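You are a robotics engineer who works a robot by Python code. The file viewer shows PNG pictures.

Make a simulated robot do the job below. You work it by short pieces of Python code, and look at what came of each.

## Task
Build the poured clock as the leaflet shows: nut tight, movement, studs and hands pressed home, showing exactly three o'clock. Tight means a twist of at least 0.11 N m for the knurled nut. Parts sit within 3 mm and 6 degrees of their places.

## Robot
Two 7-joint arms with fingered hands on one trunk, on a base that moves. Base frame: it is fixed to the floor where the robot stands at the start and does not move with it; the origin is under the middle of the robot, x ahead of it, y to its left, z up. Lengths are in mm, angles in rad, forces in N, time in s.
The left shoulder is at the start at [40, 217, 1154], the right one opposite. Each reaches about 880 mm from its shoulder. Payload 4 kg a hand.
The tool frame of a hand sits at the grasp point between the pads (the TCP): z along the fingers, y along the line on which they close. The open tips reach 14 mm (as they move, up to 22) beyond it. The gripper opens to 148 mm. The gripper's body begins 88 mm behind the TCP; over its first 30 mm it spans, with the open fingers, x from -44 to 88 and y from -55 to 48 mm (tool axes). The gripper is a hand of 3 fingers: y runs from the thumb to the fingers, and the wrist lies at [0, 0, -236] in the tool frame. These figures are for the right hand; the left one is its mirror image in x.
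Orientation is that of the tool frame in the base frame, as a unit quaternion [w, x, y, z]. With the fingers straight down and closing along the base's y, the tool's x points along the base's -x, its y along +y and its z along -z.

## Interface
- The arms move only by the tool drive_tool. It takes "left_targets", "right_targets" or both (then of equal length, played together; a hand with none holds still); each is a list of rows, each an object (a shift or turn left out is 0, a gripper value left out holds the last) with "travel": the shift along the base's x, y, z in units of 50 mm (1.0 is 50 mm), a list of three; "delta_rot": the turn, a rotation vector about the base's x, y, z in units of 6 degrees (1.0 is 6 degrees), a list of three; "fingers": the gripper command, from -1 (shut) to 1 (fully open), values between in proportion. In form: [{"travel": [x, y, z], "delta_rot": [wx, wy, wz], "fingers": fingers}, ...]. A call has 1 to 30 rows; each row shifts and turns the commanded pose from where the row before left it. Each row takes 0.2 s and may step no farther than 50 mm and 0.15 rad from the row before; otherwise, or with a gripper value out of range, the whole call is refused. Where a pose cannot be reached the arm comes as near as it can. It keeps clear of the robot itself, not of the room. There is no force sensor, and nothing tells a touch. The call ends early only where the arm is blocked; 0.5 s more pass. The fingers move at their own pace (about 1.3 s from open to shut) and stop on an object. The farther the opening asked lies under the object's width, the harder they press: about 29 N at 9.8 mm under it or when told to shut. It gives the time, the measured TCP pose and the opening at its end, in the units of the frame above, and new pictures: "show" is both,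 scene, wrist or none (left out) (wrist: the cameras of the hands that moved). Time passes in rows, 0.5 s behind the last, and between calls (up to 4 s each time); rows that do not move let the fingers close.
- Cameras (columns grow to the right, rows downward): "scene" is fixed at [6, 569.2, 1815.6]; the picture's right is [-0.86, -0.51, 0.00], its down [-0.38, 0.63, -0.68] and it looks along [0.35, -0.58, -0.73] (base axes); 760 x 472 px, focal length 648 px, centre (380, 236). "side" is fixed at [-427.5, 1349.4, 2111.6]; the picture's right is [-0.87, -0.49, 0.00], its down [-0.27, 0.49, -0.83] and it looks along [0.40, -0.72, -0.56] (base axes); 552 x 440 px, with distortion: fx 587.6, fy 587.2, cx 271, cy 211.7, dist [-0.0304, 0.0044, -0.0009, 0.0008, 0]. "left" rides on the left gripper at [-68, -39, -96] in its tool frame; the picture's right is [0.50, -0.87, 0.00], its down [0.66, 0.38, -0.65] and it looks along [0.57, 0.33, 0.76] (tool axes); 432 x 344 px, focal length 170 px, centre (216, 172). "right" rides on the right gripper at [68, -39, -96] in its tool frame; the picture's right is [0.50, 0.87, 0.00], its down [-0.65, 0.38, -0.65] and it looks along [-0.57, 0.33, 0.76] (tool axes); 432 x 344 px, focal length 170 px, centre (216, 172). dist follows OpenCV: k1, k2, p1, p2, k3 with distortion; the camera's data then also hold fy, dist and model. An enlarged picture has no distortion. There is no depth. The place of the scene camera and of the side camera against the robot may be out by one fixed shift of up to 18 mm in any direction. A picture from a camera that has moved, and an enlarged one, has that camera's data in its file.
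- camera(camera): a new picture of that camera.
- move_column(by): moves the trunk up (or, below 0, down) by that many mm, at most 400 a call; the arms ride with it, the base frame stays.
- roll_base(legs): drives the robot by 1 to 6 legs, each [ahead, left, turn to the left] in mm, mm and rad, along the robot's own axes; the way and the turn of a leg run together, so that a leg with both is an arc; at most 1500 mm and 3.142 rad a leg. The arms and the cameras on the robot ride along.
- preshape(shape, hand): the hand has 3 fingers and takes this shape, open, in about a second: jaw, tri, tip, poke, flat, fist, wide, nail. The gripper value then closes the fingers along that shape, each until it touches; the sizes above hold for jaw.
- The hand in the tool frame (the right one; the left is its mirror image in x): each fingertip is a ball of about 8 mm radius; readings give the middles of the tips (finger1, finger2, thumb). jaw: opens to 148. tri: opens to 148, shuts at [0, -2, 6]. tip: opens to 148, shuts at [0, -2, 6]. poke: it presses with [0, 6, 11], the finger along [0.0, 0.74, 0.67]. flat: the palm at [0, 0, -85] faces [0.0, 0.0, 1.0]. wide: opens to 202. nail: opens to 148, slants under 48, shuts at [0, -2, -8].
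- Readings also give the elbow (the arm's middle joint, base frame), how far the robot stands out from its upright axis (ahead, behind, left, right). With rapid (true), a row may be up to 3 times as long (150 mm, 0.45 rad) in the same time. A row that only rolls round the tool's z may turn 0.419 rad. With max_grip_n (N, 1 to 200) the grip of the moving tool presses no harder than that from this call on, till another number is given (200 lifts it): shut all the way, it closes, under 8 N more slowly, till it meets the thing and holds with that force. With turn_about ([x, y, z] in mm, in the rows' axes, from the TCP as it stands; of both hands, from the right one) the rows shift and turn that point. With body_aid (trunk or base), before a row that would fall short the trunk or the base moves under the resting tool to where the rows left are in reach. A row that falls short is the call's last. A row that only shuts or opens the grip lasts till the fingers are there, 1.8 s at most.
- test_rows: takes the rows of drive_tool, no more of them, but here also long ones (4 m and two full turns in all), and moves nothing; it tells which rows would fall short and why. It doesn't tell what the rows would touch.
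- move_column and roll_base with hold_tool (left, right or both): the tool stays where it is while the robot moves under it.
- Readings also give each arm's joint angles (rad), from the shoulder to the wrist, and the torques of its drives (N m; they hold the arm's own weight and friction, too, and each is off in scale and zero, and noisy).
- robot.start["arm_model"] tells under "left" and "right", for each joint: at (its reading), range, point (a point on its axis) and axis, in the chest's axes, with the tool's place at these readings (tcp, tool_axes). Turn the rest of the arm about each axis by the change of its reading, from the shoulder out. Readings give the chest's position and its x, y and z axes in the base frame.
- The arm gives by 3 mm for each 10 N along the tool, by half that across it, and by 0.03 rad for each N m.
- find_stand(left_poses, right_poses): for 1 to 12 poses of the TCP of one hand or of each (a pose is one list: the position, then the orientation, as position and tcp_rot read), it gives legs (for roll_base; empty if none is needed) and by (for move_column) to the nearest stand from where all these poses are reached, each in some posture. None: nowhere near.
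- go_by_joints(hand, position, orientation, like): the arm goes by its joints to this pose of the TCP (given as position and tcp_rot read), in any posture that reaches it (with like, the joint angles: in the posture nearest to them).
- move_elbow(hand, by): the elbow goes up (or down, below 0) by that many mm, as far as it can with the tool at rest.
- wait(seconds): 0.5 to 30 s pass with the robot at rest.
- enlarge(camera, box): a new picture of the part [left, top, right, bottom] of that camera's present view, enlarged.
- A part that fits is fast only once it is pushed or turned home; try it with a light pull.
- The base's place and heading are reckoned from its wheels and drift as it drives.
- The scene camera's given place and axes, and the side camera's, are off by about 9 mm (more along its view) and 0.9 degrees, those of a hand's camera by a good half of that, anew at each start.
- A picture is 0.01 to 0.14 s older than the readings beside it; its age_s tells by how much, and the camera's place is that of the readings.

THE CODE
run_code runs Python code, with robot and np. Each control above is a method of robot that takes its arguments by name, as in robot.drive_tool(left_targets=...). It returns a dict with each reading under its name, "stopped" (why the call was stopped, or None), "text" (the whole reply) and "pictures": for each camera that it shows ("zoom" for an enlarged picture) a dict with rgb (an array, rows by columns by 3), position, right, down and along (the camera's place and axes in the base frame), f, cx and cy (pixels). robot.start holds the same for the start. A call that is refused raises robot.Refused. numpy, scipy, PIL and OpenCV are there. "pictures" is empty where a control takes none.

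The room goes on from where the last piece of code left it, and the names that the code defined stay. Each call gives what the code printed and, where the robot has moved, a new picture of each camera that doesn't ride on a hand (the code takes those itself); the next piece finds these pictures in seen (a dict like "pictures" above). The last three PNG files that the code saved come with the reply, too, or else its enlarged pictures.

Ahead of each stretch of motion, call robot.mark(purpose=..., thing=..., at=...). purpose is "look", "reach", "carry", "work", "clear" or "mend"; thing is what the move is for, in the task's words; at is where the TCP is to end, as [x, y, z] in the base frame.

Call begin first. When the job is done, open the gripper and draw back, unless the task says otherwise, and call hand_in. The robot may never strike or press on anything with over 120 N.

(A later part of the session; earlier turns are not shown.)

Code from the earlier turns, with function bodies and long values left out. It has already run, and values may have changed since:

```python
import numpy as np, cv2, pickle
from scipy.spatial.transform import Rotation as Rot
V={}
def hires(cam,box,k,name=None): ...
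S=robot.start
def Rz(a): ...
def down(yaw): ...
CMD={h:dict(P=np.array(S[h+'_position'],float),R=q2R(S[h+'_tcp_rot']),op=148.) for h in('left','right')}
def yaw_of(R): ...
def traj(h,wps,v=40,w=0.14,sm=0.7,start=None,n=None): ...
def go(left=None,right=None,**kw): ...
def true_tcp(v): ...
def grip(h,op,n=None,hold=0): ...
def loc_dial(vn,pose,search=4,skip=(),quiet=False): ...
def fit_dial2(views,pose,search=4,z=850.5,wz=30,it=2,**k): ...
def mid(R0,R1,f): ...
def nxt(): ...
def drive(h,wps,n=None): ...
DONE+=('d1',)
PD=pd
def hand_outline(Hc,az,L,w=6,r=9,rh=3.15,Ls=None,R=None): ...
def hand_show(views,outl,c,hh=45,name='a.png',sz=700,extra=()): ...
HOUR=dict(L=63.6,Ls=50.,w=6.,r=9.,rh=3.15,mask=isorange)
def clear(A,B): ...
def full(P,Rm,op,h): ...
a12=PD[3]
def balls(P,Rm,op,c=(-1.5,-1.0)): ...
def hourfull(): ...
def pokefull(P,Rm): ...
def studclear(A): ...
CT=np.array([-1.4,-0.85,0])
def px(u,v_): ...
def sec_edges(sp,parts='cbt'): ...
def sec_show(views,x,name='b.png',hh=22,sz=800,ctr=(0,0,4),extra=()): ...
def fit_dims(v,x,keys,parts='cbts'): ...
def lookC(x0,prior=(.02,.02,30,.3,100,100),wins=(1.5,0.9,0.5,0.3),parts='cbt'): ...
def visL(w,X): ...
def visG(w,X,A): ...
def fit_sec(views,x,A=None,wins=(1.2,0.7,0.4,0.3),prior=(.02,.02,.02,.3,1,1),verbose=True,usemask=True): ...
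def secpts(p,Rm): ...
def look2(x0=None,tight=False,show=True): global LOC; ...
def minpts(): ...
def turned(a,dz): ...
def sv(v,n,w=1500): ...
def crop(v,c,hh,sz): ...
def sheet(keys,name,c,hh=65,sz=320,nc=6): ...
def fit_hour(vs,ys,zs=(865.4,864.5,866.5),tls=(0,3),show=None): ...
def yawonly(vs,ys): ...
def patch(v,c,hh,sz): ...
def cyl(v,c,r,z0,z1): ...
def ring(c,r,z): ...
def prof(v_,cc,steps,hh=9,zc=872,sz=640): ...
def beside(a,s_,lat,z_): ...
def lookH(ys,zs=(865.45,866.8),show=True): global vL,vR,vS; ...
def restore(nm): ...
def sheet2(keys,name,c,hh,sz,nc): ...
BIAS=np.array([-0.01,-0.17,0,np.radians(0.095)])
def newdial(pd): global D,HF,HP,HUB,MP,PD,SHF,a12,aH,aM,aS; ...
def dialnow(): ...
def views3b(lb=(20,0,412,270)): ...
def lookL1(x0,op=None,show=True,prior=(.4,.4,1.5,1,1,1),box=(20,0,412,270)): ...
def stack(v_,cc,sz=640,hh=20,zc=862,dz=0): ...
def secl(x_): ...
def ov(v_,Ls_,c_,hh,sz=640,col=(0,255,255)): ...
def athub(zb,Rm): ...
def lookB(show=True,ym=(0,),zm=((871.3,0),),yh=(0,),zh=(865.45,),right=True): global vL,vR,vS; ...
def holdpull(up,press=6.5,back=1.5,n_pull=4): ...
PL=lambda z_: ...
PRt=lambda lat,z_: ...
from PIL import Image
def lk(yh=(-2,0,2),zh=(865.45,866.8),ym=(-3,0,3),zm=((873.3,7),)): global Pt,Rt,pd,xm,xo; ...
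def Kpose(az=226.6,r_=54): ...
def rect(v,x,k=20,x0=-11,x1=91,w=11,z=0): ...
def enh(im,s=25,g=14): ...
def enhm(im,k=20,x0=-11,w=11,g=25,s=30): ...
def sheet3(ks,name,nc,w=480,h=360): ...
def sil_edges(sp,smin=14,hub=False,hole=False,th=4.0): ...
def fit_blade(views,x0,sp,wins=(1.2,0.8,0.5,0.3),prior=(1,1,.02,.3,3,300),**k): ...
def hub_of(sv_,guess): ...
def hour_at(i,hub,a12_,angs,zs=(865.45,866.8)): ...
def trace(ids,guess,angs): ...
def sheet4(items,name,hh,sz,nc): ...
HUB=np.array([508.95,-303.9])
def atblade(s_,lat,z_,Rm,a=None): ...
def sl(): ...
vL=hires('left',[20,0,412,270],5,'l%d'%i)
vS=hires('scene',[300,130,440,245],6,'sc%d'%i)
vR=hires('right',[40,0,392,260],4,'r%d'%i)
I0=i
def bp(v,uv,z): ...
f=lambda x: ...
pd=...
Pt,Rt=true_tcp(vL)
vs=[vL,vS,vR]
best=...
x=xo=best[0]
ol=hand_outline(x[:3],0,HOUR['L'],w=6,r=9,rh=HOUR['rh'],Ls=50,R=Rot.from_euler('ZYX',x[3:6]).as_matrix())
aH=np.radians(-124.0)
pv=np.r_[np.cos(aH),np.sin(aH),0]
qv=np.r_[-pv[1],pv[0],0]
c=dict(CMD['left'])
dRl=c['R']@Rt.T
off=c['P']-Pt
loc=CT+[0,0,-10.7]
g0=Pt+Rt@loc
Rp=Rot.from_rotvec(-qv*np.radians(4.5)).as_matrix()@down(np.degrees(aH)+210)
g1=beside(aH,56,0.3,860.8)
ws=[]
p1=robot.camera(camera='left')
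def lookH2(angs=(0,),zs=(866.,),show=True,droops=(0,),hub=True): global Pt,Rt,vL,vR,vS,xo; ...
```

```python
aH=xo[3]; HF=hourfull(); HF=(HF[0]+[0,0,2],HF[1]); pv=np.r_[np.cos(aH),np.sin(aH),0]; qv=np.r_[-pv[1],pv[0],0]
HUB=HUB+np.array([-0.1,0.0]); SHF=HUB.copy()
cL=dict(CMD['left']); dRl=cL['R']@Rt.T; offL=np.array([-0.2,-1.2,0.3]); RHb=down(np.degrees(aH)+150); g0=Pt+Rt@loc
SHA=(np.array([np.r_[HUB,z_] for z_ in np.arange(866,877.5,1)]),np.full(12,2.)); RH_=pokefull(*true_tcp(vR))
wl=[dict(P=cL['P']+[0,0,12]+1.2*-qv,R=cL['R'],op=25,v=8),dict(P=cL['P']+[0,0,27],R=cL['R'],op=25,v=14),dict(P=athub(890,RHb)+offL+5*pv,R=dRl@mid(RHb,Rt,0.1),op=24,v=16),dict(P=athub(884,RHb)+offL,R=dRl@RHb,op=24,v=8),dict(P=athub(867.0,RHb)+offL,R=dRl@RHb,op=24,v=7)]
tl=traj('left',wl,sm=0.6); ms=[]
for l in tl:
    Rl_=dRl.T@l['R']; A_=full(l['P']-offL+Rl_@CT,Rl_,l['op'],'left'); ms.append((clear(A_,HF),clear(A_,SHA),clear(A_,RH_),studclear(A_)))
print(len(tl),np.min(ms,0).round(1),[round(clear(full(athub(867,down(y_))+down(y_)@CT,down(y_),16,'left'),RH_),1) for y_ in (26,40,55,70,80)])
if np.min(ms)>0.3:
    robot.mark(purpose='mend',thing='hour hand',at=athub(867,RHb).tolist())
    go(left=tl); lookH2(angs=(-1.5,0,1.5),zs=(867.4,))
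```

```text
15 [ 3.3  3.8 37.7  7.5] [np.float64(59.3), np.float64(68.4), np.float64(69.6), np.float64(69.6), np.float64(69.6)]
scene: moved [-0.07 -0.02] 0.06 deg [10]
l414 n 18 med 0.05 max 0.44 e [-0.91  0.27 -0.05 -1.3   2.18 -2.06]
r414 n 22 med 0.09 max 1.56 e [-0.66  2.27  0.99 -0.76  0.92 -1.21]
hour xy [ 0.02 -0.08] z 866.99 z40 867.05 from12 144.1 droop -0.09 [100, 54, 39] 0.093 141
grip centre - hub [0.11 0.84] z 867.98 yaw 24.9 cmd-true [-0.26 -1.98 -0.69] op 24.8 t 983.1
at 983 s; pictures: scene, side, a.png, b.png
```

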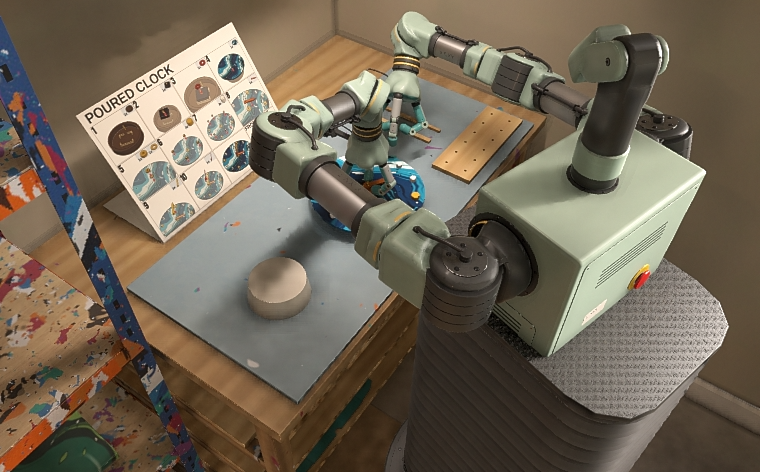

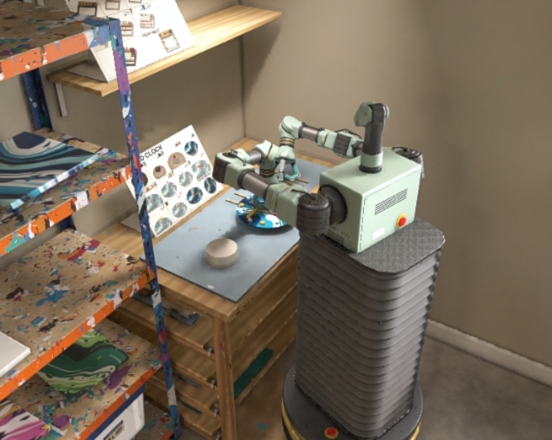

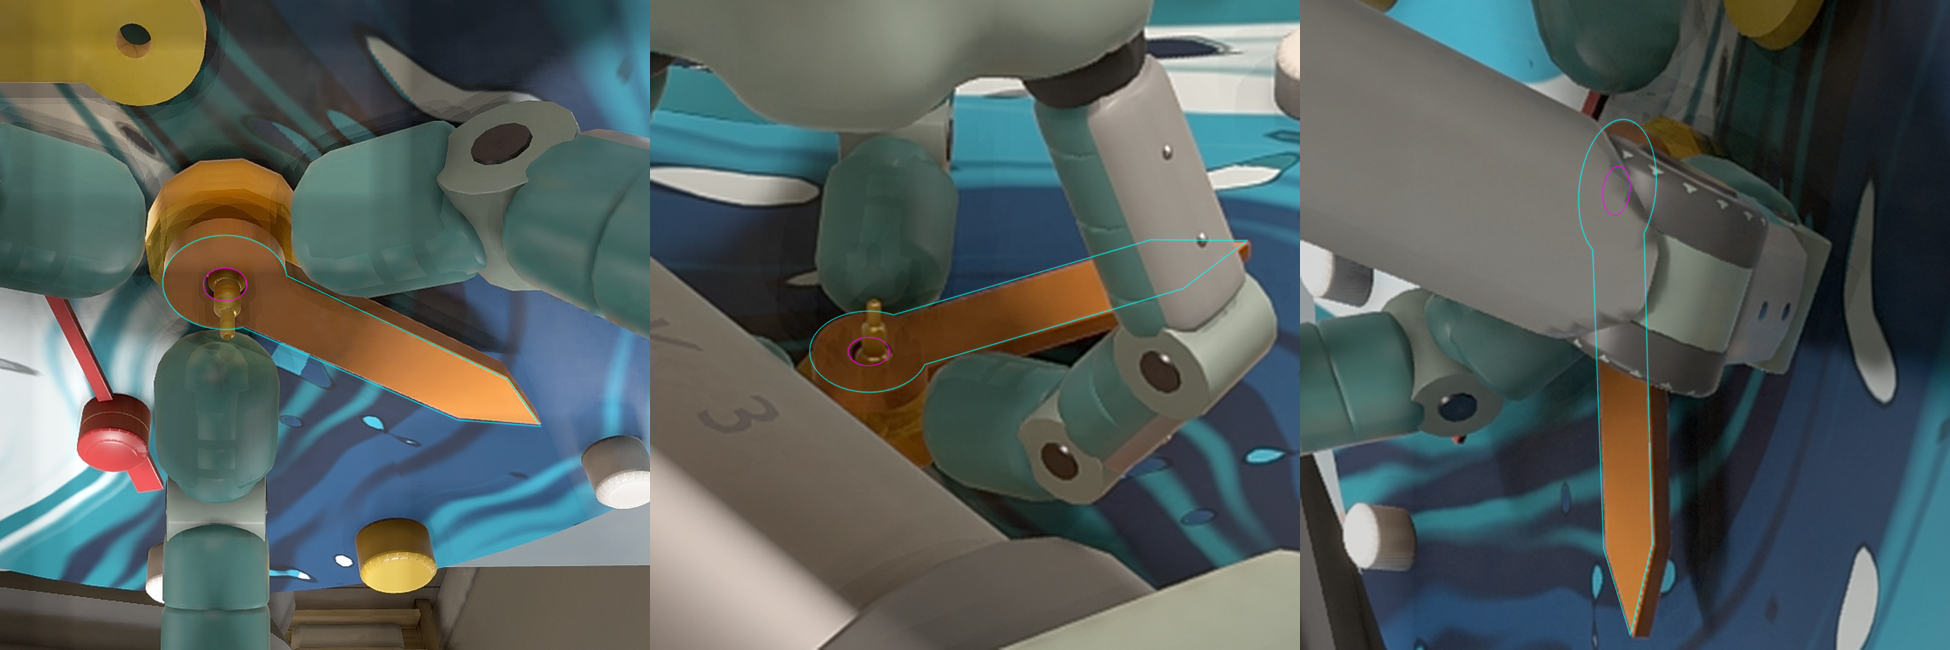

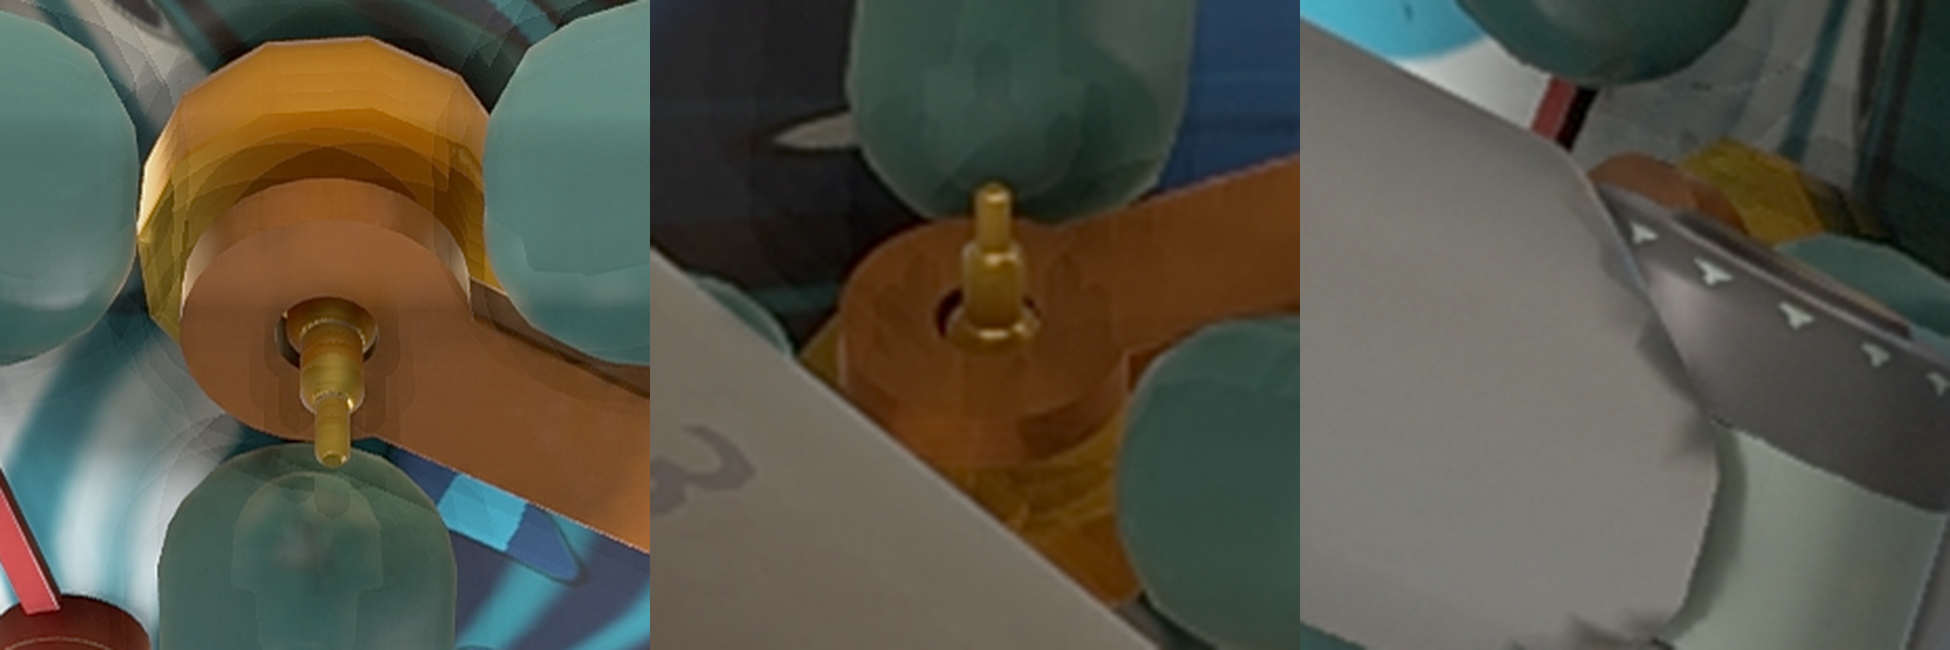

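```python
c=dict(CMD['left']); dRl=c['R']@Rt.T; o0=c['P']-Pt; o1=np.array([-0.1,-0.5,-0.1]); y0=yaw_of(Rt); y1=np.degrees(a12)+60
print(np.degrees(Rot.from_matrix(dRl).as_rotvec()),y0,y1)
ws=[dict(P=athub(867.2,down(y0))+o0,R=c['R'],op=20)]
for u in (0.04,0.13,0.26,0.4,0.54,0.68,0.82,0.93,0.99,1):
    Rm=down(y0+(y1-y0)*u); ws.append(dict(P=athub(866.9,Rm)+o0+(o1-o0)*u,R=mid(dRl,np.eye(3),u*0.7)@Rm,op=20))
robot.mark(purpose='work',thing='hour hand',at=athub(866.9,down(y1)).tolist())
go(left=ws); print(S['left_opening'])
aH=np.radians(y1-150-5); lookH2(angs=(-8,-5,-2.5,0,2.5,5),zs=(867.2,))
```

```text
[ 0.06 -0.05  0.31] 24.901971428149086 78.78711692811598
19.5
scene: moved [-0.14  0.06] 0.11 deg [9]
l416 n 22 med 0.07 max 1.73 e [ 0.38 -1.02  1.29  0.16 -0.72 -1.44]
r416 n 23 med 0.06 max 1.65 e [-0.72  2.19  0.98 -0.57  0.94 -1.38]
hour xy [-0.08 -0.2 ] z 867.00 z40 866.73 from12 99.5 droop 0.39 [113, 37, 77] 0.078 157
grip centre - hub [-0.18  0.01] z 867.17 yaw 78.7 cmd-true [ 0.1  -0.52 -0.37] op 19.5 t 985.7
at 986 s; pictures: scene, side, a.png, b.png
```

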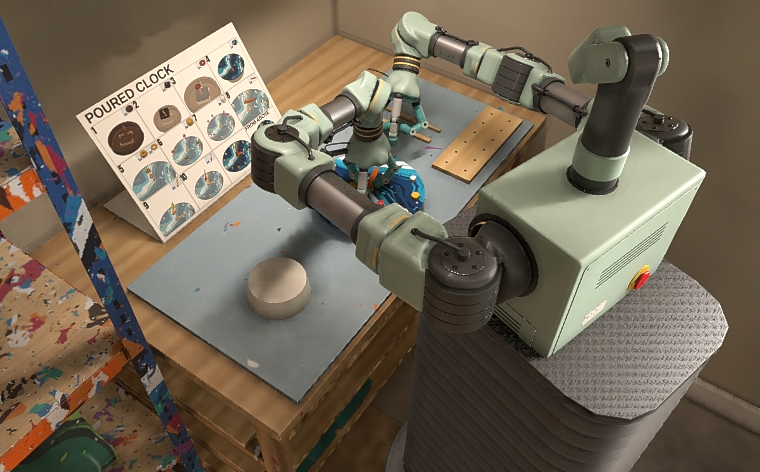

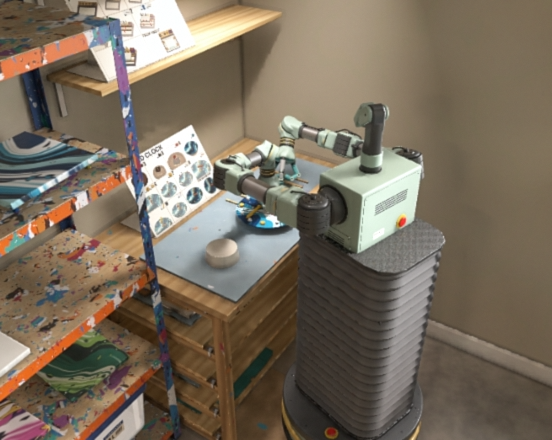

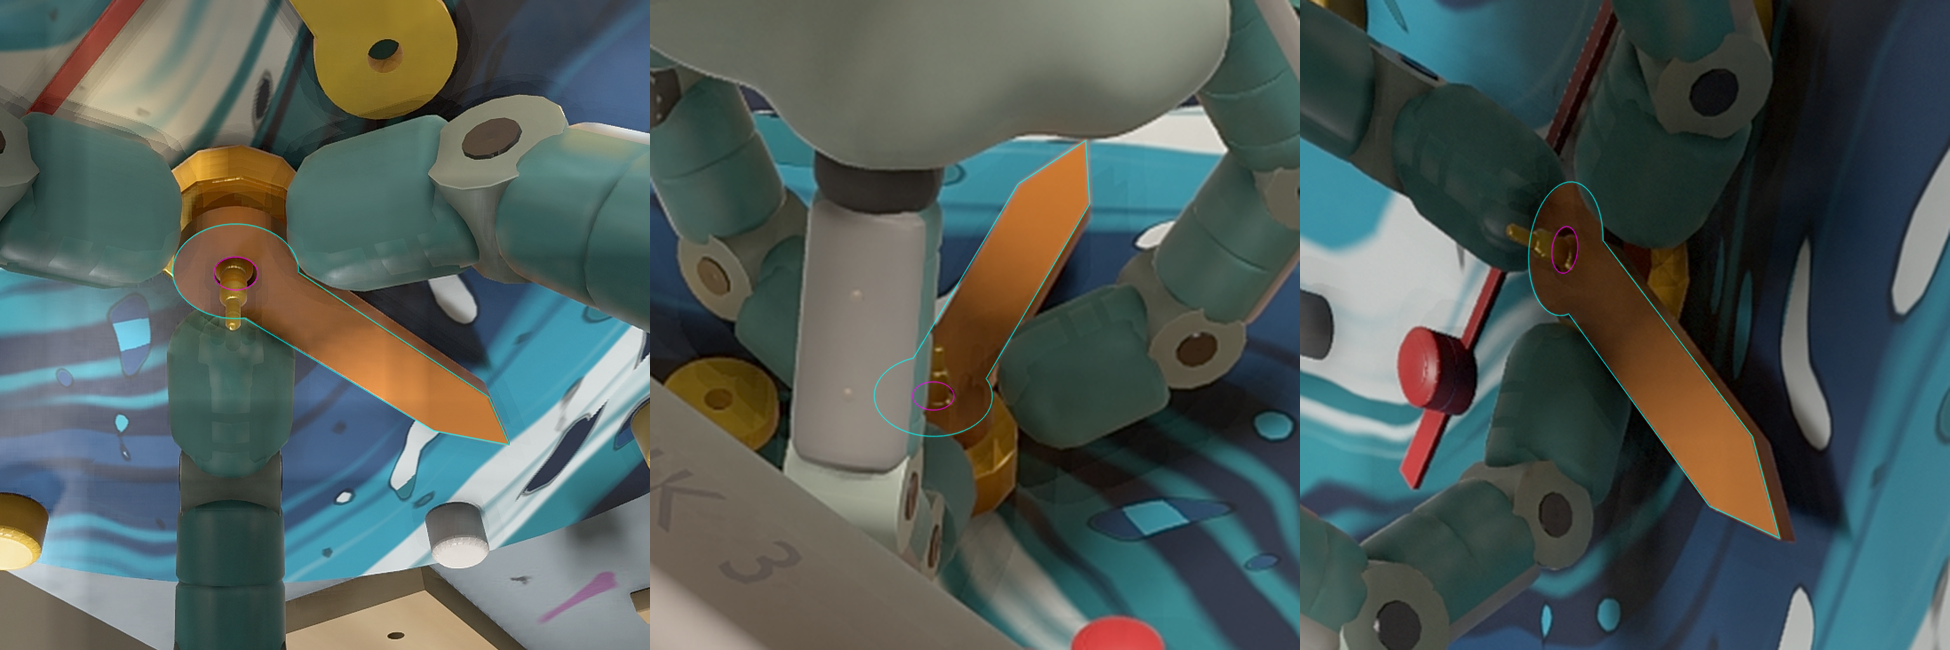

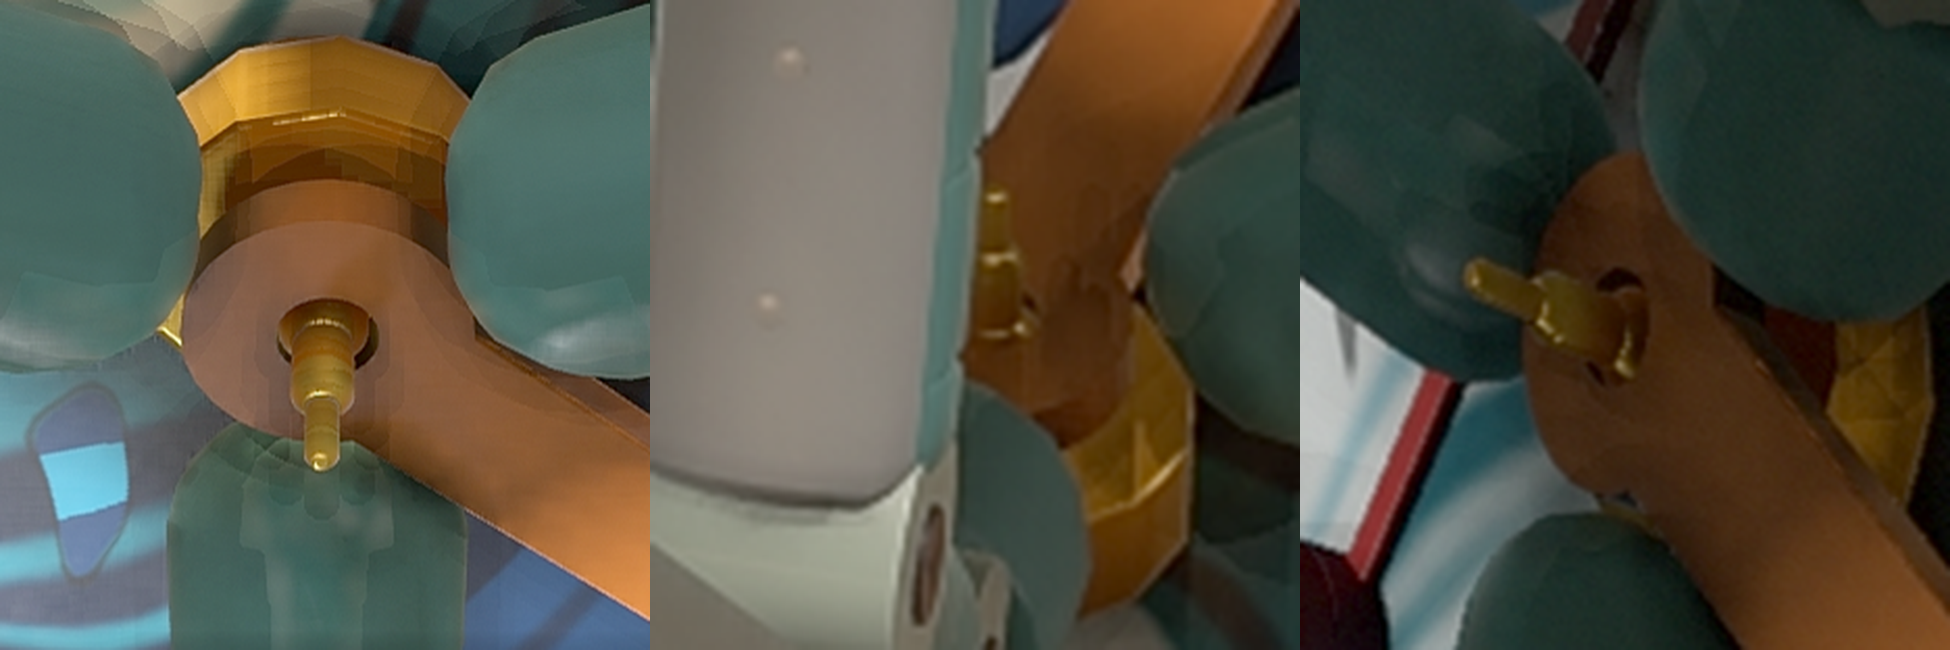

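```python
c=dict(CMD['left']); dA=(a12+np.radians(0.05)-np.pi/2)-xo[3]; ctr=c['P']+c['R']@loc; print(np.degrees(dA))
robot.mark(purpose='work',thing='hour hand',at=Pt.tolist())
go(left=[dict(P=ctr-Rz(dA*u)@c['R']@loc,R=Rz(dA*u)@c['R'],op=20) for u in (0.25,0.6,0.88,1)])
aH=a12-np.pi/2; lookH2(angs=(-3,-1.5,0,1.5,3),zs=(867.1,))
```

```text
9.543352931716257
scene: moved [-0.13  0.06] 0.07 deg [11]
l418 n 22 med 0.06 max 0.70 e [ 0.06 -1.11  0.56  0.62 -2.3  -0.72]
r418 n 21 med 0.08 max 1.53 e [-0.7   2.2   1.03 -0.51  0.99 -1.34]
hour xy [-0.22  0.  ] z 866.99 z40 866.34 from12 87.4 droop 0.93 [114, 14, 85] 0.062 168
grip centre - hub [0.47 0.26] z 866.74 yaw 88.4 cmd-true [-0.54 -0.78  0.06] op 19.8 t 987.1
at 987 s; pictures: scene, side, a.png, b.png
```

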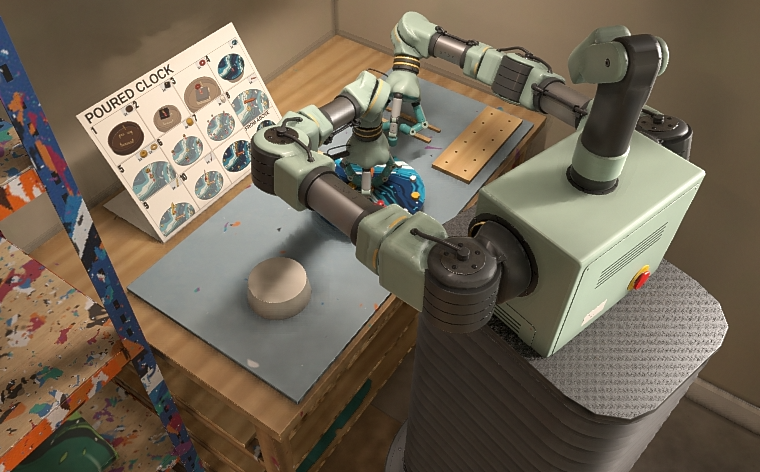

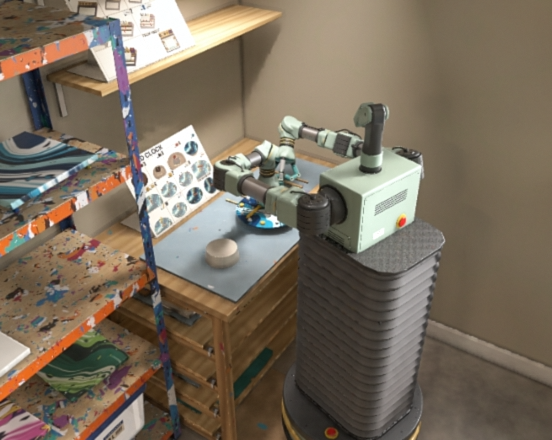

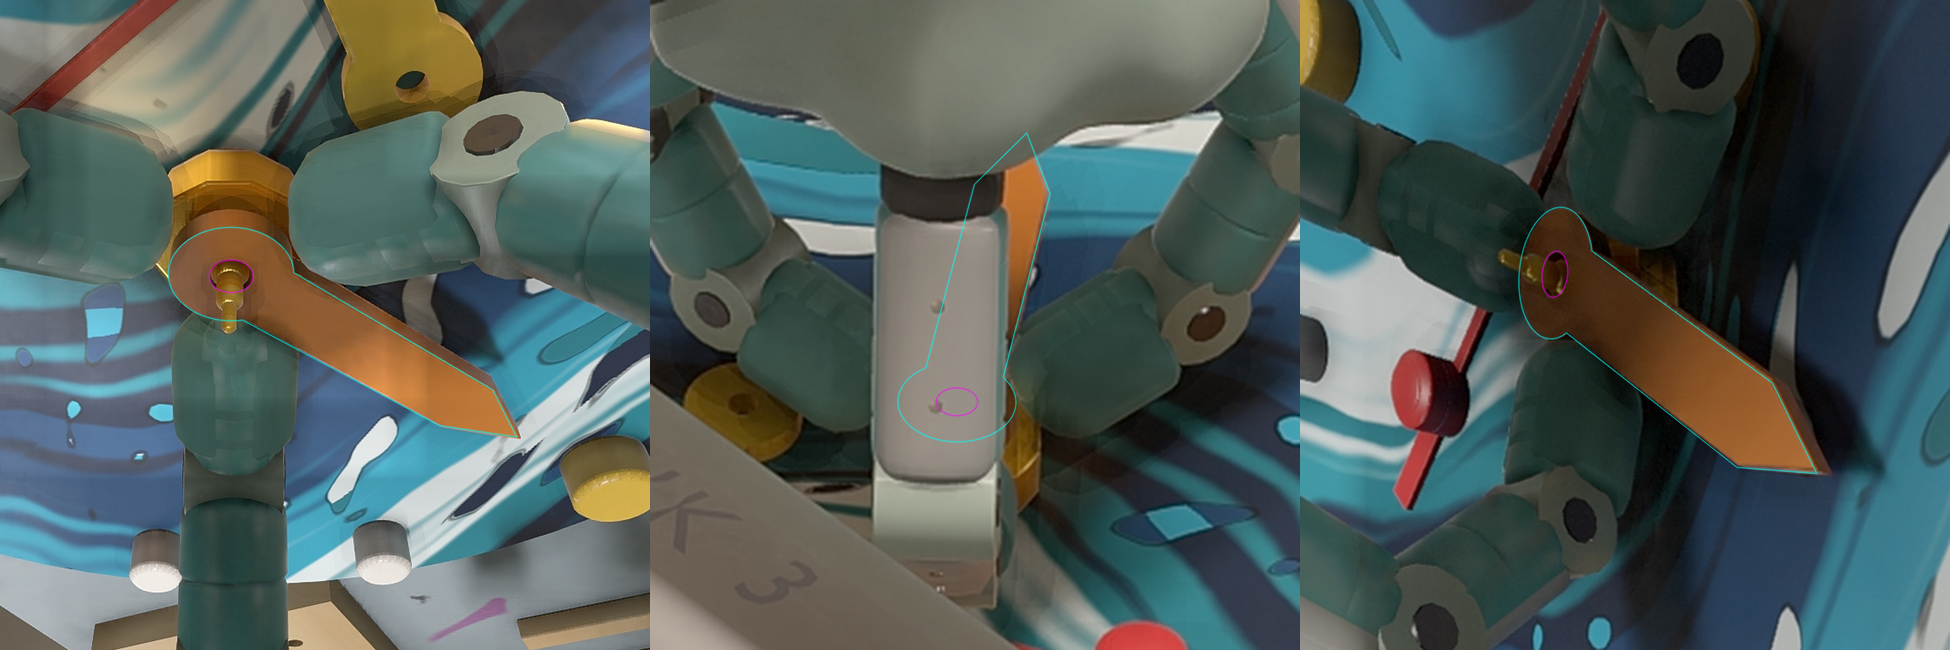

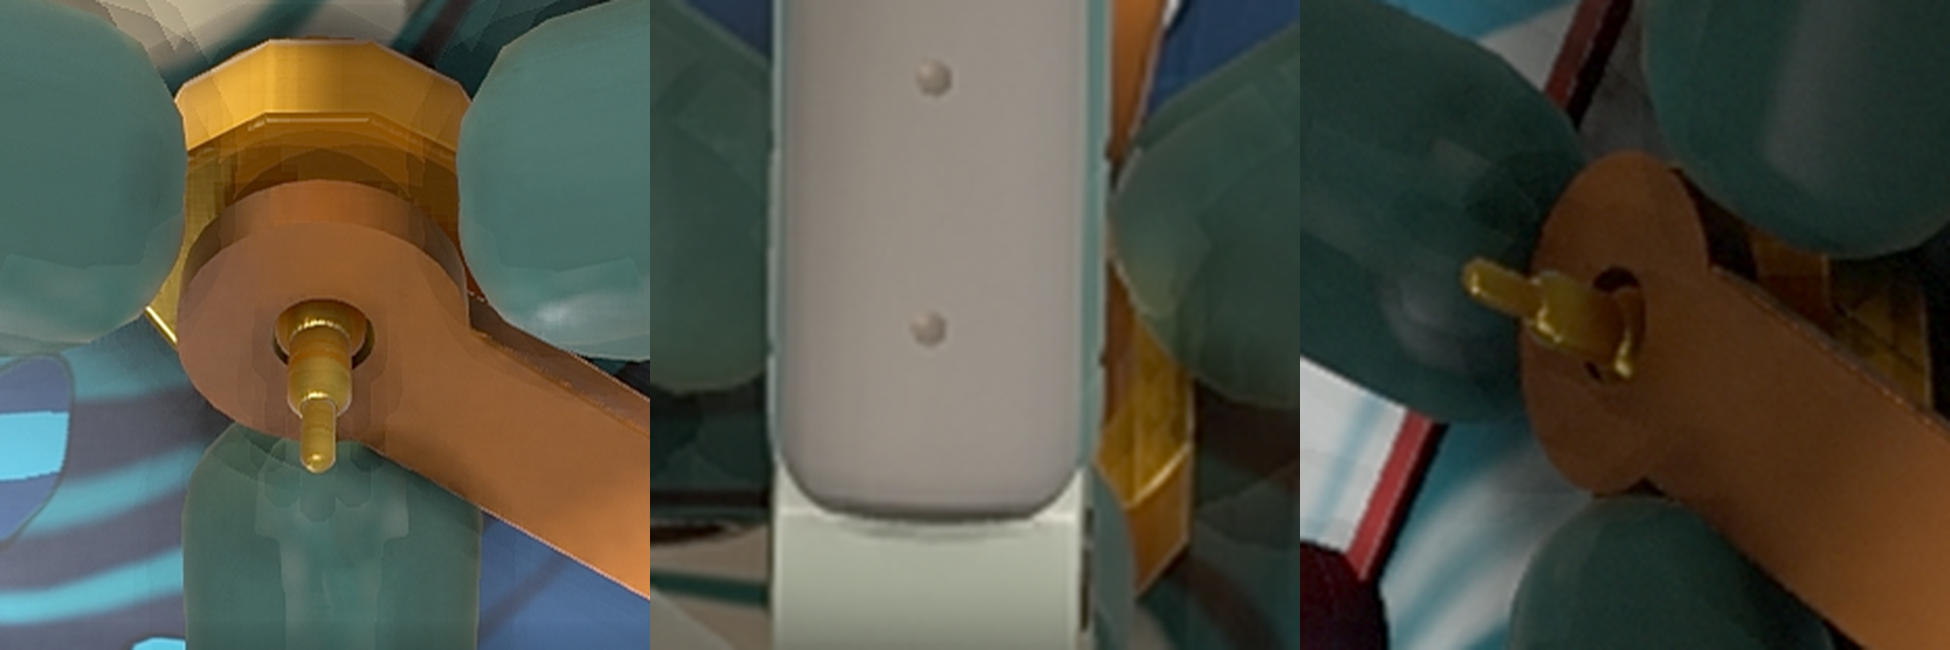

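```python
c=dict(CMD['left']); dRl=c['R']@Rt.T; o0=np.array([-0.2,-0.7,0.3]); y0=yaw_of(Rt); y1=np.degrees(xo[3])+150; HUB=HUB+np.array([-0.13,-0.02]); SHF=HUB.copy()
robot.mark(purpose='work',thing='hour hand',at=athub(868.5,down(y1)).tolist())
drive('left',[dict(P=athub(z_,down(y0+(y1-y0)*u))+o0,R=dRl@down(y0+(y1-y0)*u),op=o) for u,z_,o in ((0.05,866.9,24),(0.45,867.6,24),(0.85,868.2,24),(1,868.4,20.5))],n=3)
grip('left',10,n=3,hold=1); print(S['left_opening'],S['left_fingertips'])
aH=xo[3]; lookH2(angs=(-3,-1.5,0,1.5,3),zs=(867.1,))
```

```text
14.8 [[-13.6, 7.6, -9.0], [13.1, 7.9, -8.6], [0.1, -14.4, -8.4]]
scene: moved [-0.09 -0.03] 0.11 deg [9]
l420 n 21 med 0.05 max 1.37 e [-0.18 -0.91 -0.41  0.2  -0.29 -2.14]
r420 n 21 med 0.07 max 1.62 e [-0.73  2.24  0.99 -0.62  0.86 -1.32]
hour xy [-0.88 -0.85] z 866.37 z40 866.19 from12 85.0 droop 0.26 [79, 16, 63] 0.069 122
grip centre - hub [-0.26 -0.63] z 868.48 yaw 81.3 cmd-true [ 0.07 -0.05  0.22] op 14.8 t 989.6
at 990 s; pictures: scene, side, a.png, b.png
```

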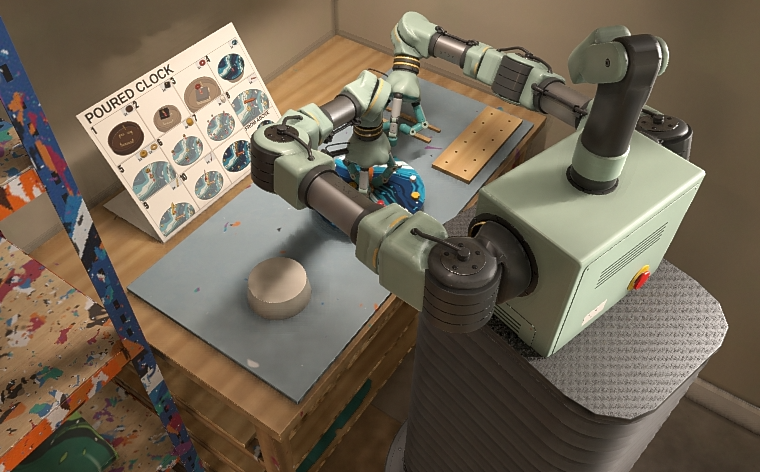

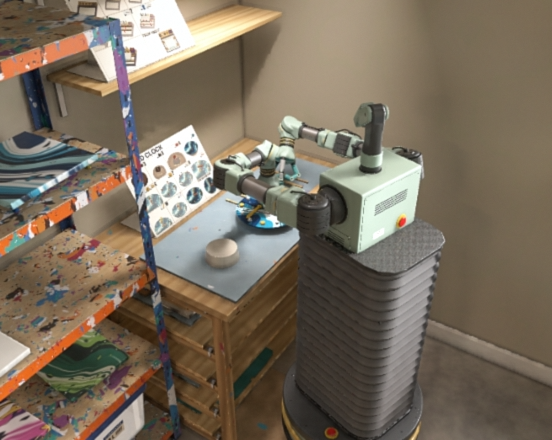

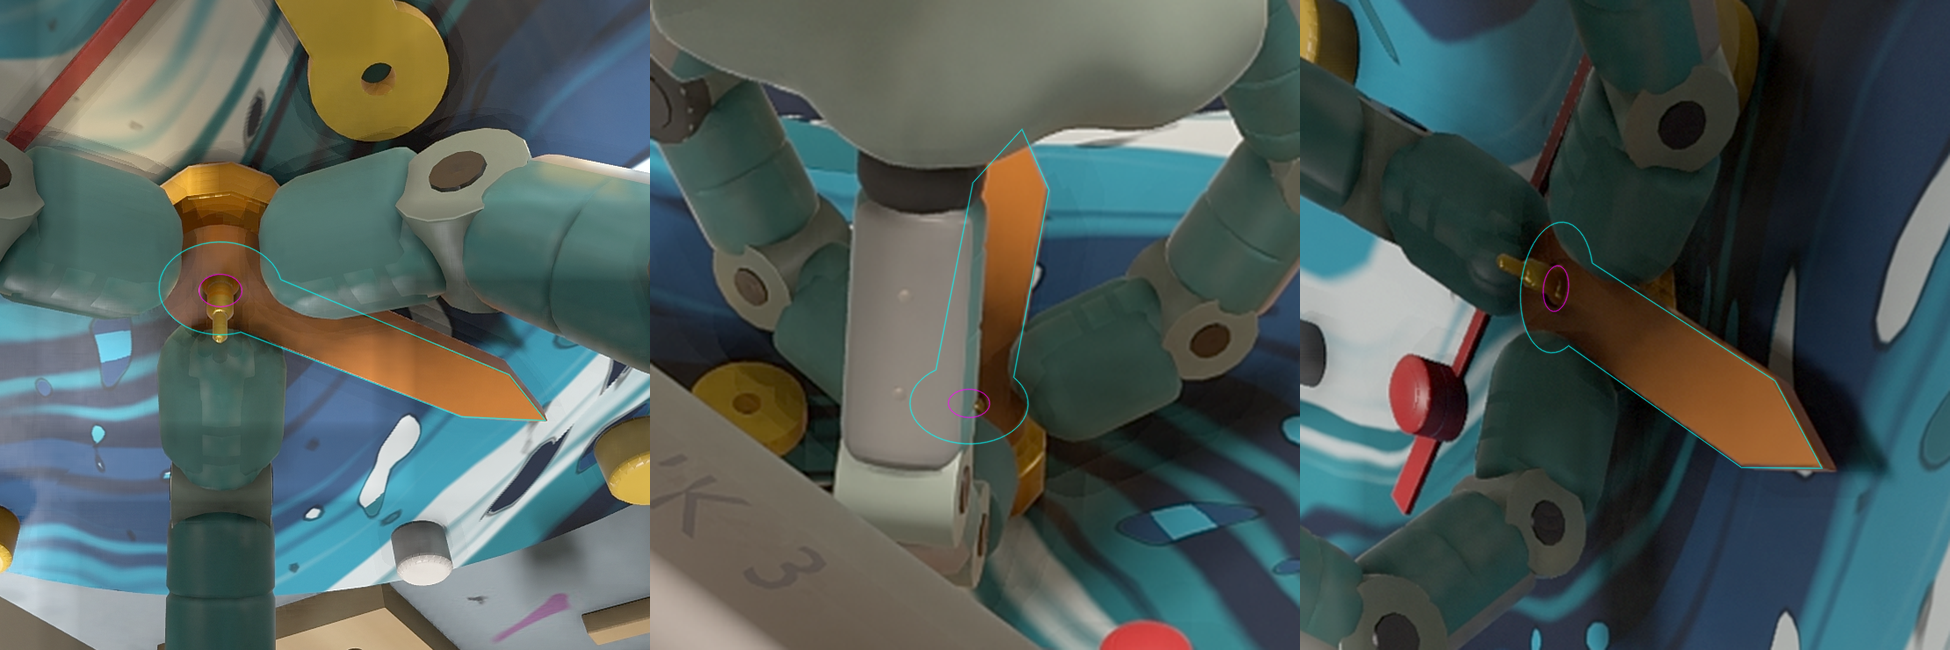

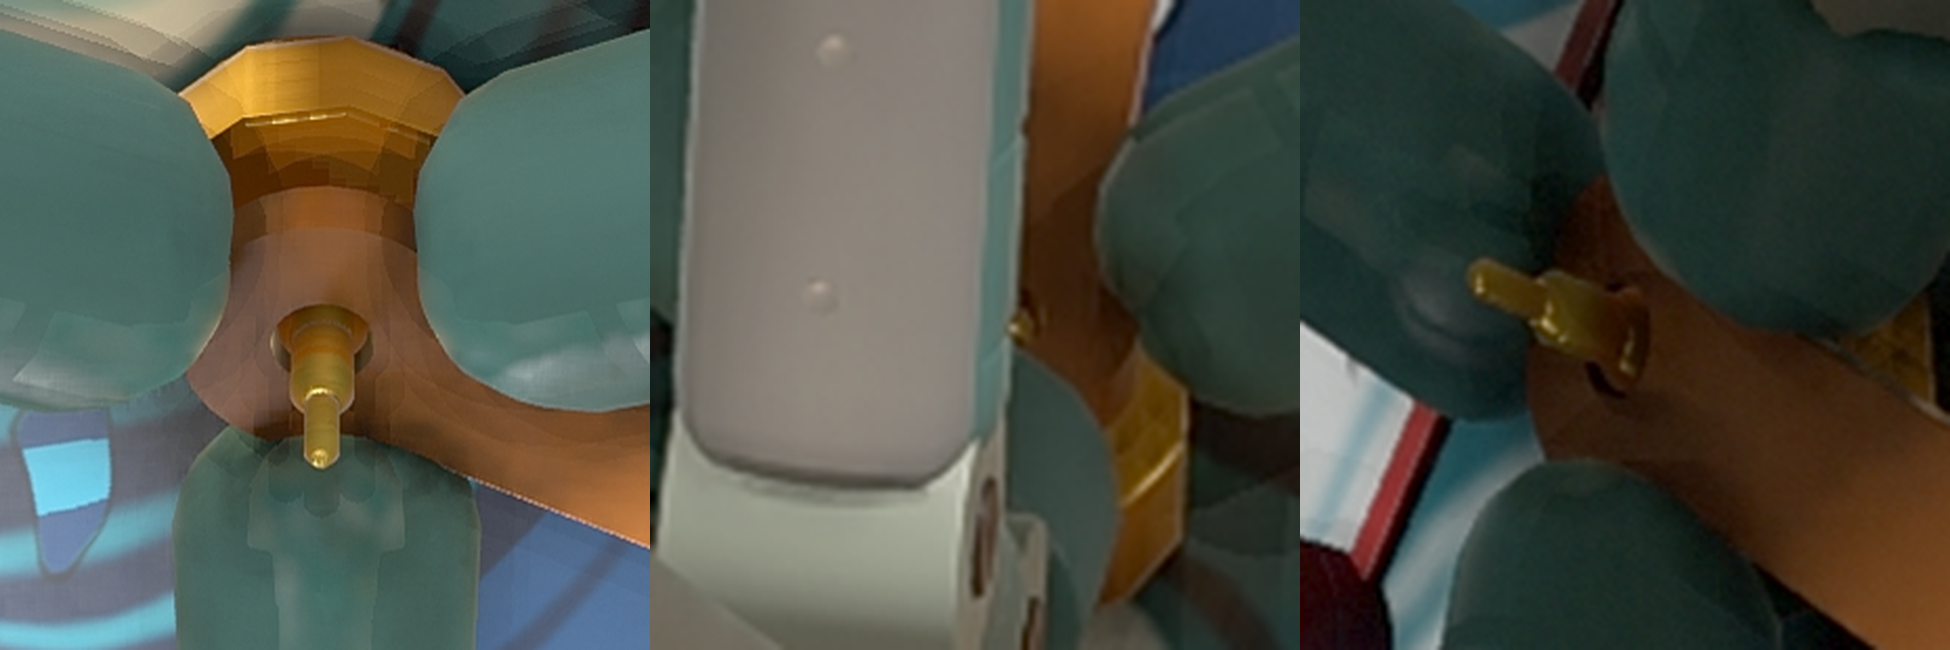

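```python
c=dict(CMD['left']); dA=np.radians(-4.6); ctr=c['P']+c['R']@loc; e=np.array([0.3,0.35,0.3])
go(left=[dict(P=ctr+e*u-Rz(dA*u)@c['R']@loc,R=Rz(dA*u)@c['R'],op=10) for u in (0.35,0.8,1)])
aH=a12-np.pi/2; lookH2(angs=(-1.5,0,1.5,3,4.5),zs=(866.9,))
```

```text
scene: moved [-0.15  0.04] 0.11 deg [9]
l422 n 22 med 0.07 max 1.60 e [-0.09 -1.57  0.19  1.24 -0.78 -1.4 ]
r422 n 21 med 0.05 max 1.70 e [-0.72  2.23  1.   -0.96  0.95 -1.37]
hour xy [-0.65 -0.05] z 866.21 z40 866.15 from12 86.5 droop 0.08 [79, 37, 58] 0.056 143
grip centre - hub [0.05 0.66] z 868.52 yaw 76.7 cmd-true [-0.01 -0.99  0.48] op 14.7 t 990.6
at 991 s; pictures: scene, side, a.png, b.png
```

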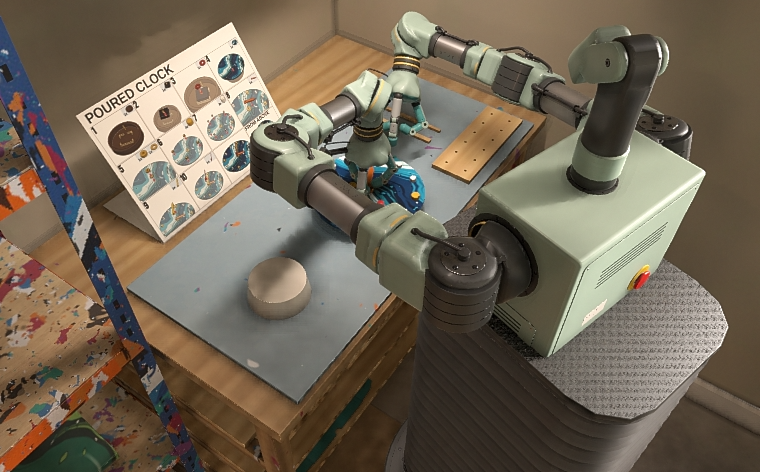

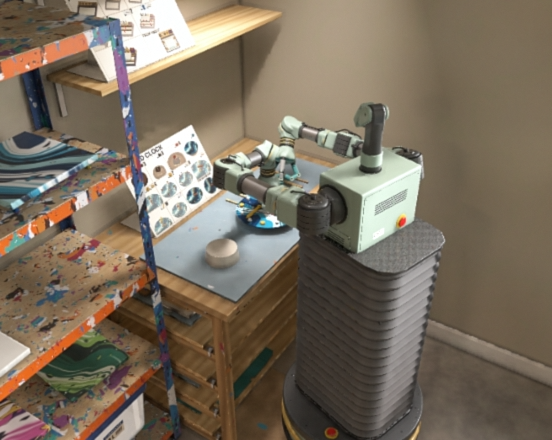

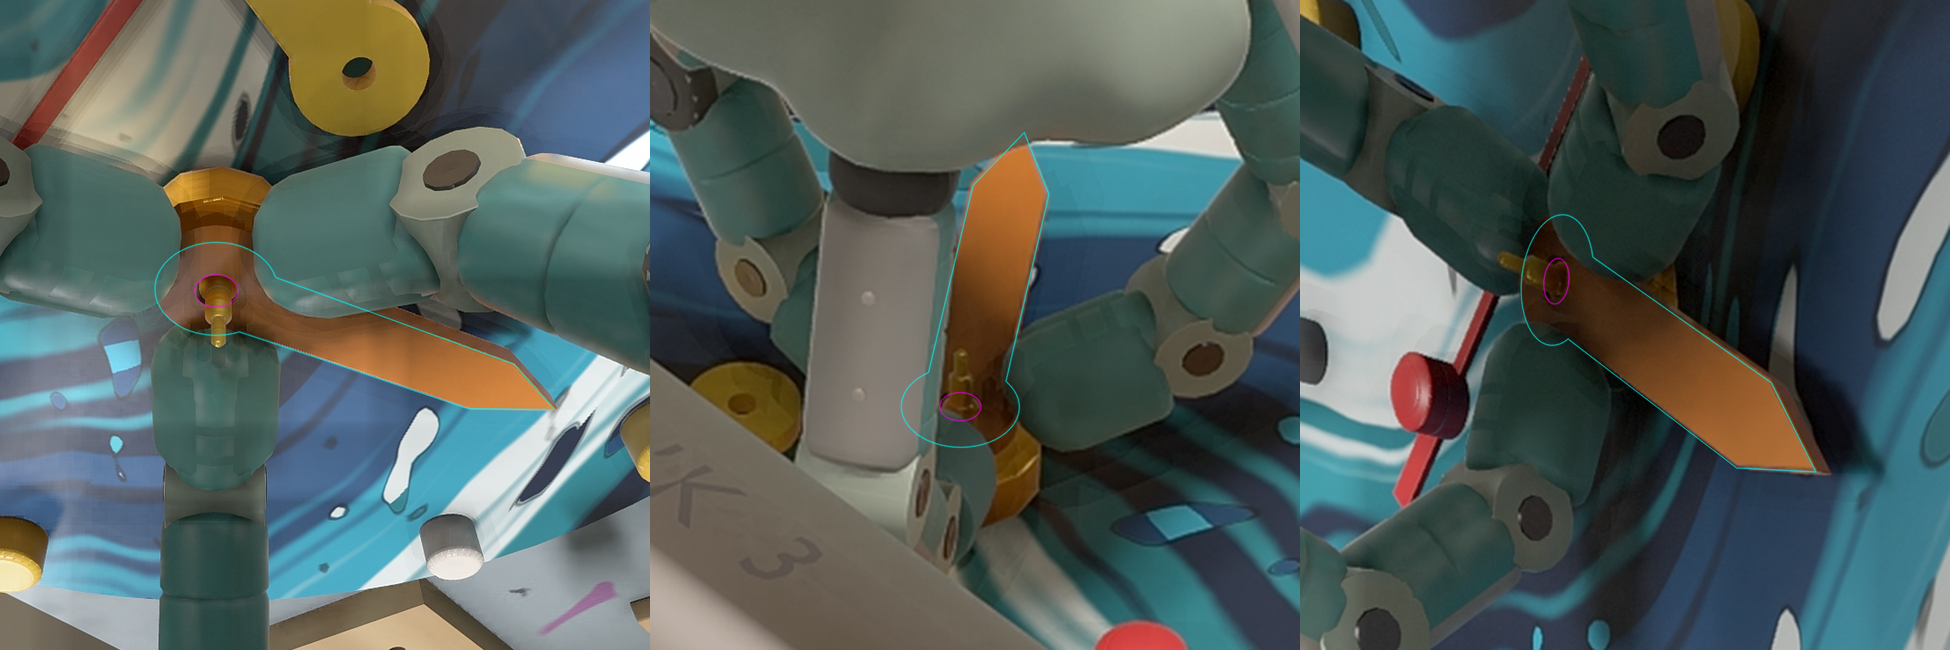

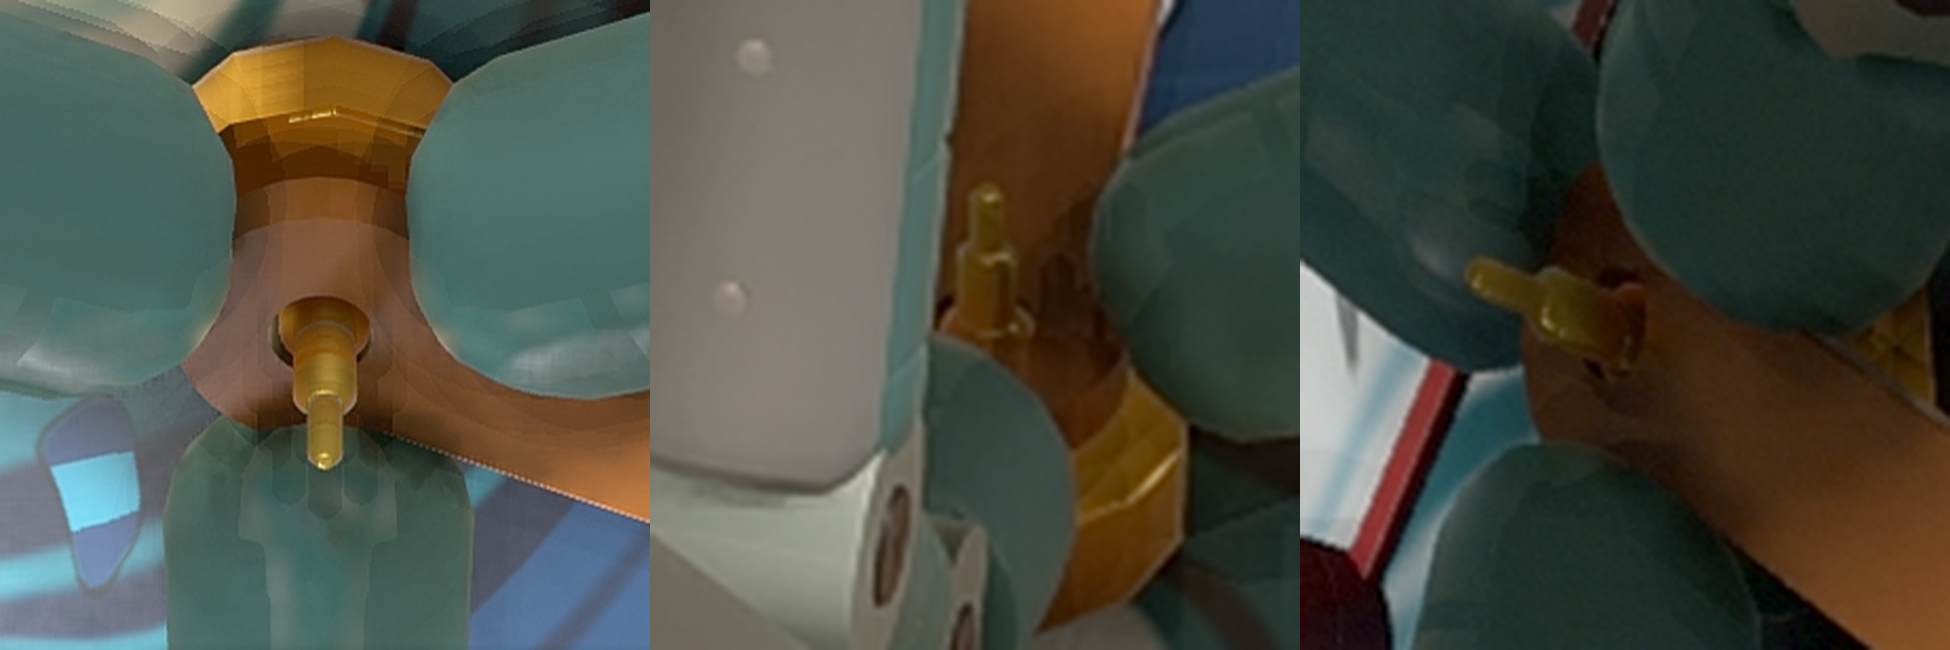

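```python
c=dict(CMD['left']); dA=np.radians(-3.3); ctr=c['P']+c['R']@loc; e=np.array([0.15,-0.1,0.1])
go(left=[dict(P=ctr+e*u-Rz(dA*u)@c['R']@loc,R=Rz(dA*u)@c['R'],op=10) for u in (0.35,0.8,1)])
aH=a12-np.pi/2; lookH2(angs=(-1.5,0,1.5,3),zs=(866.9,))
def tipang():
    tp=xo[:3]+Rot.from_euler('ZYX',xo[3:6]).as_matrix()@[55,0,0]; return np.degrees(a12-np.arctan2(tp[1]-HUB[1],tp[0]-HUB[0]))
print('by the tip %.1f'%tipang())
```

```text
scene: moved [-0.11  0.02] 0.04 deg [8]
l424 n 20 med 0.08 max 0.74 e [ 0.65 -0.25 -1.08  0.17  1.82 -1.86]
r424 n 21 med 0.08 max 1.58 e [-0.74  2.3   1.04 -1.07  0.63 -1.22]
hour xy [-0.44 -0.4 ] z 866.04 z40 866.09 from12 88.7 droop -0.07 [80, 55, 58] 0.079 143
grip centre - hub [0.33 0.26] z 868.37 yaw 73.4 cmd-true [-0.13 -0.7   0.74] op 14.7 t 991.7
by the tip 89.2
at 992 s; pictures: scene, side, a.png, b.png
```

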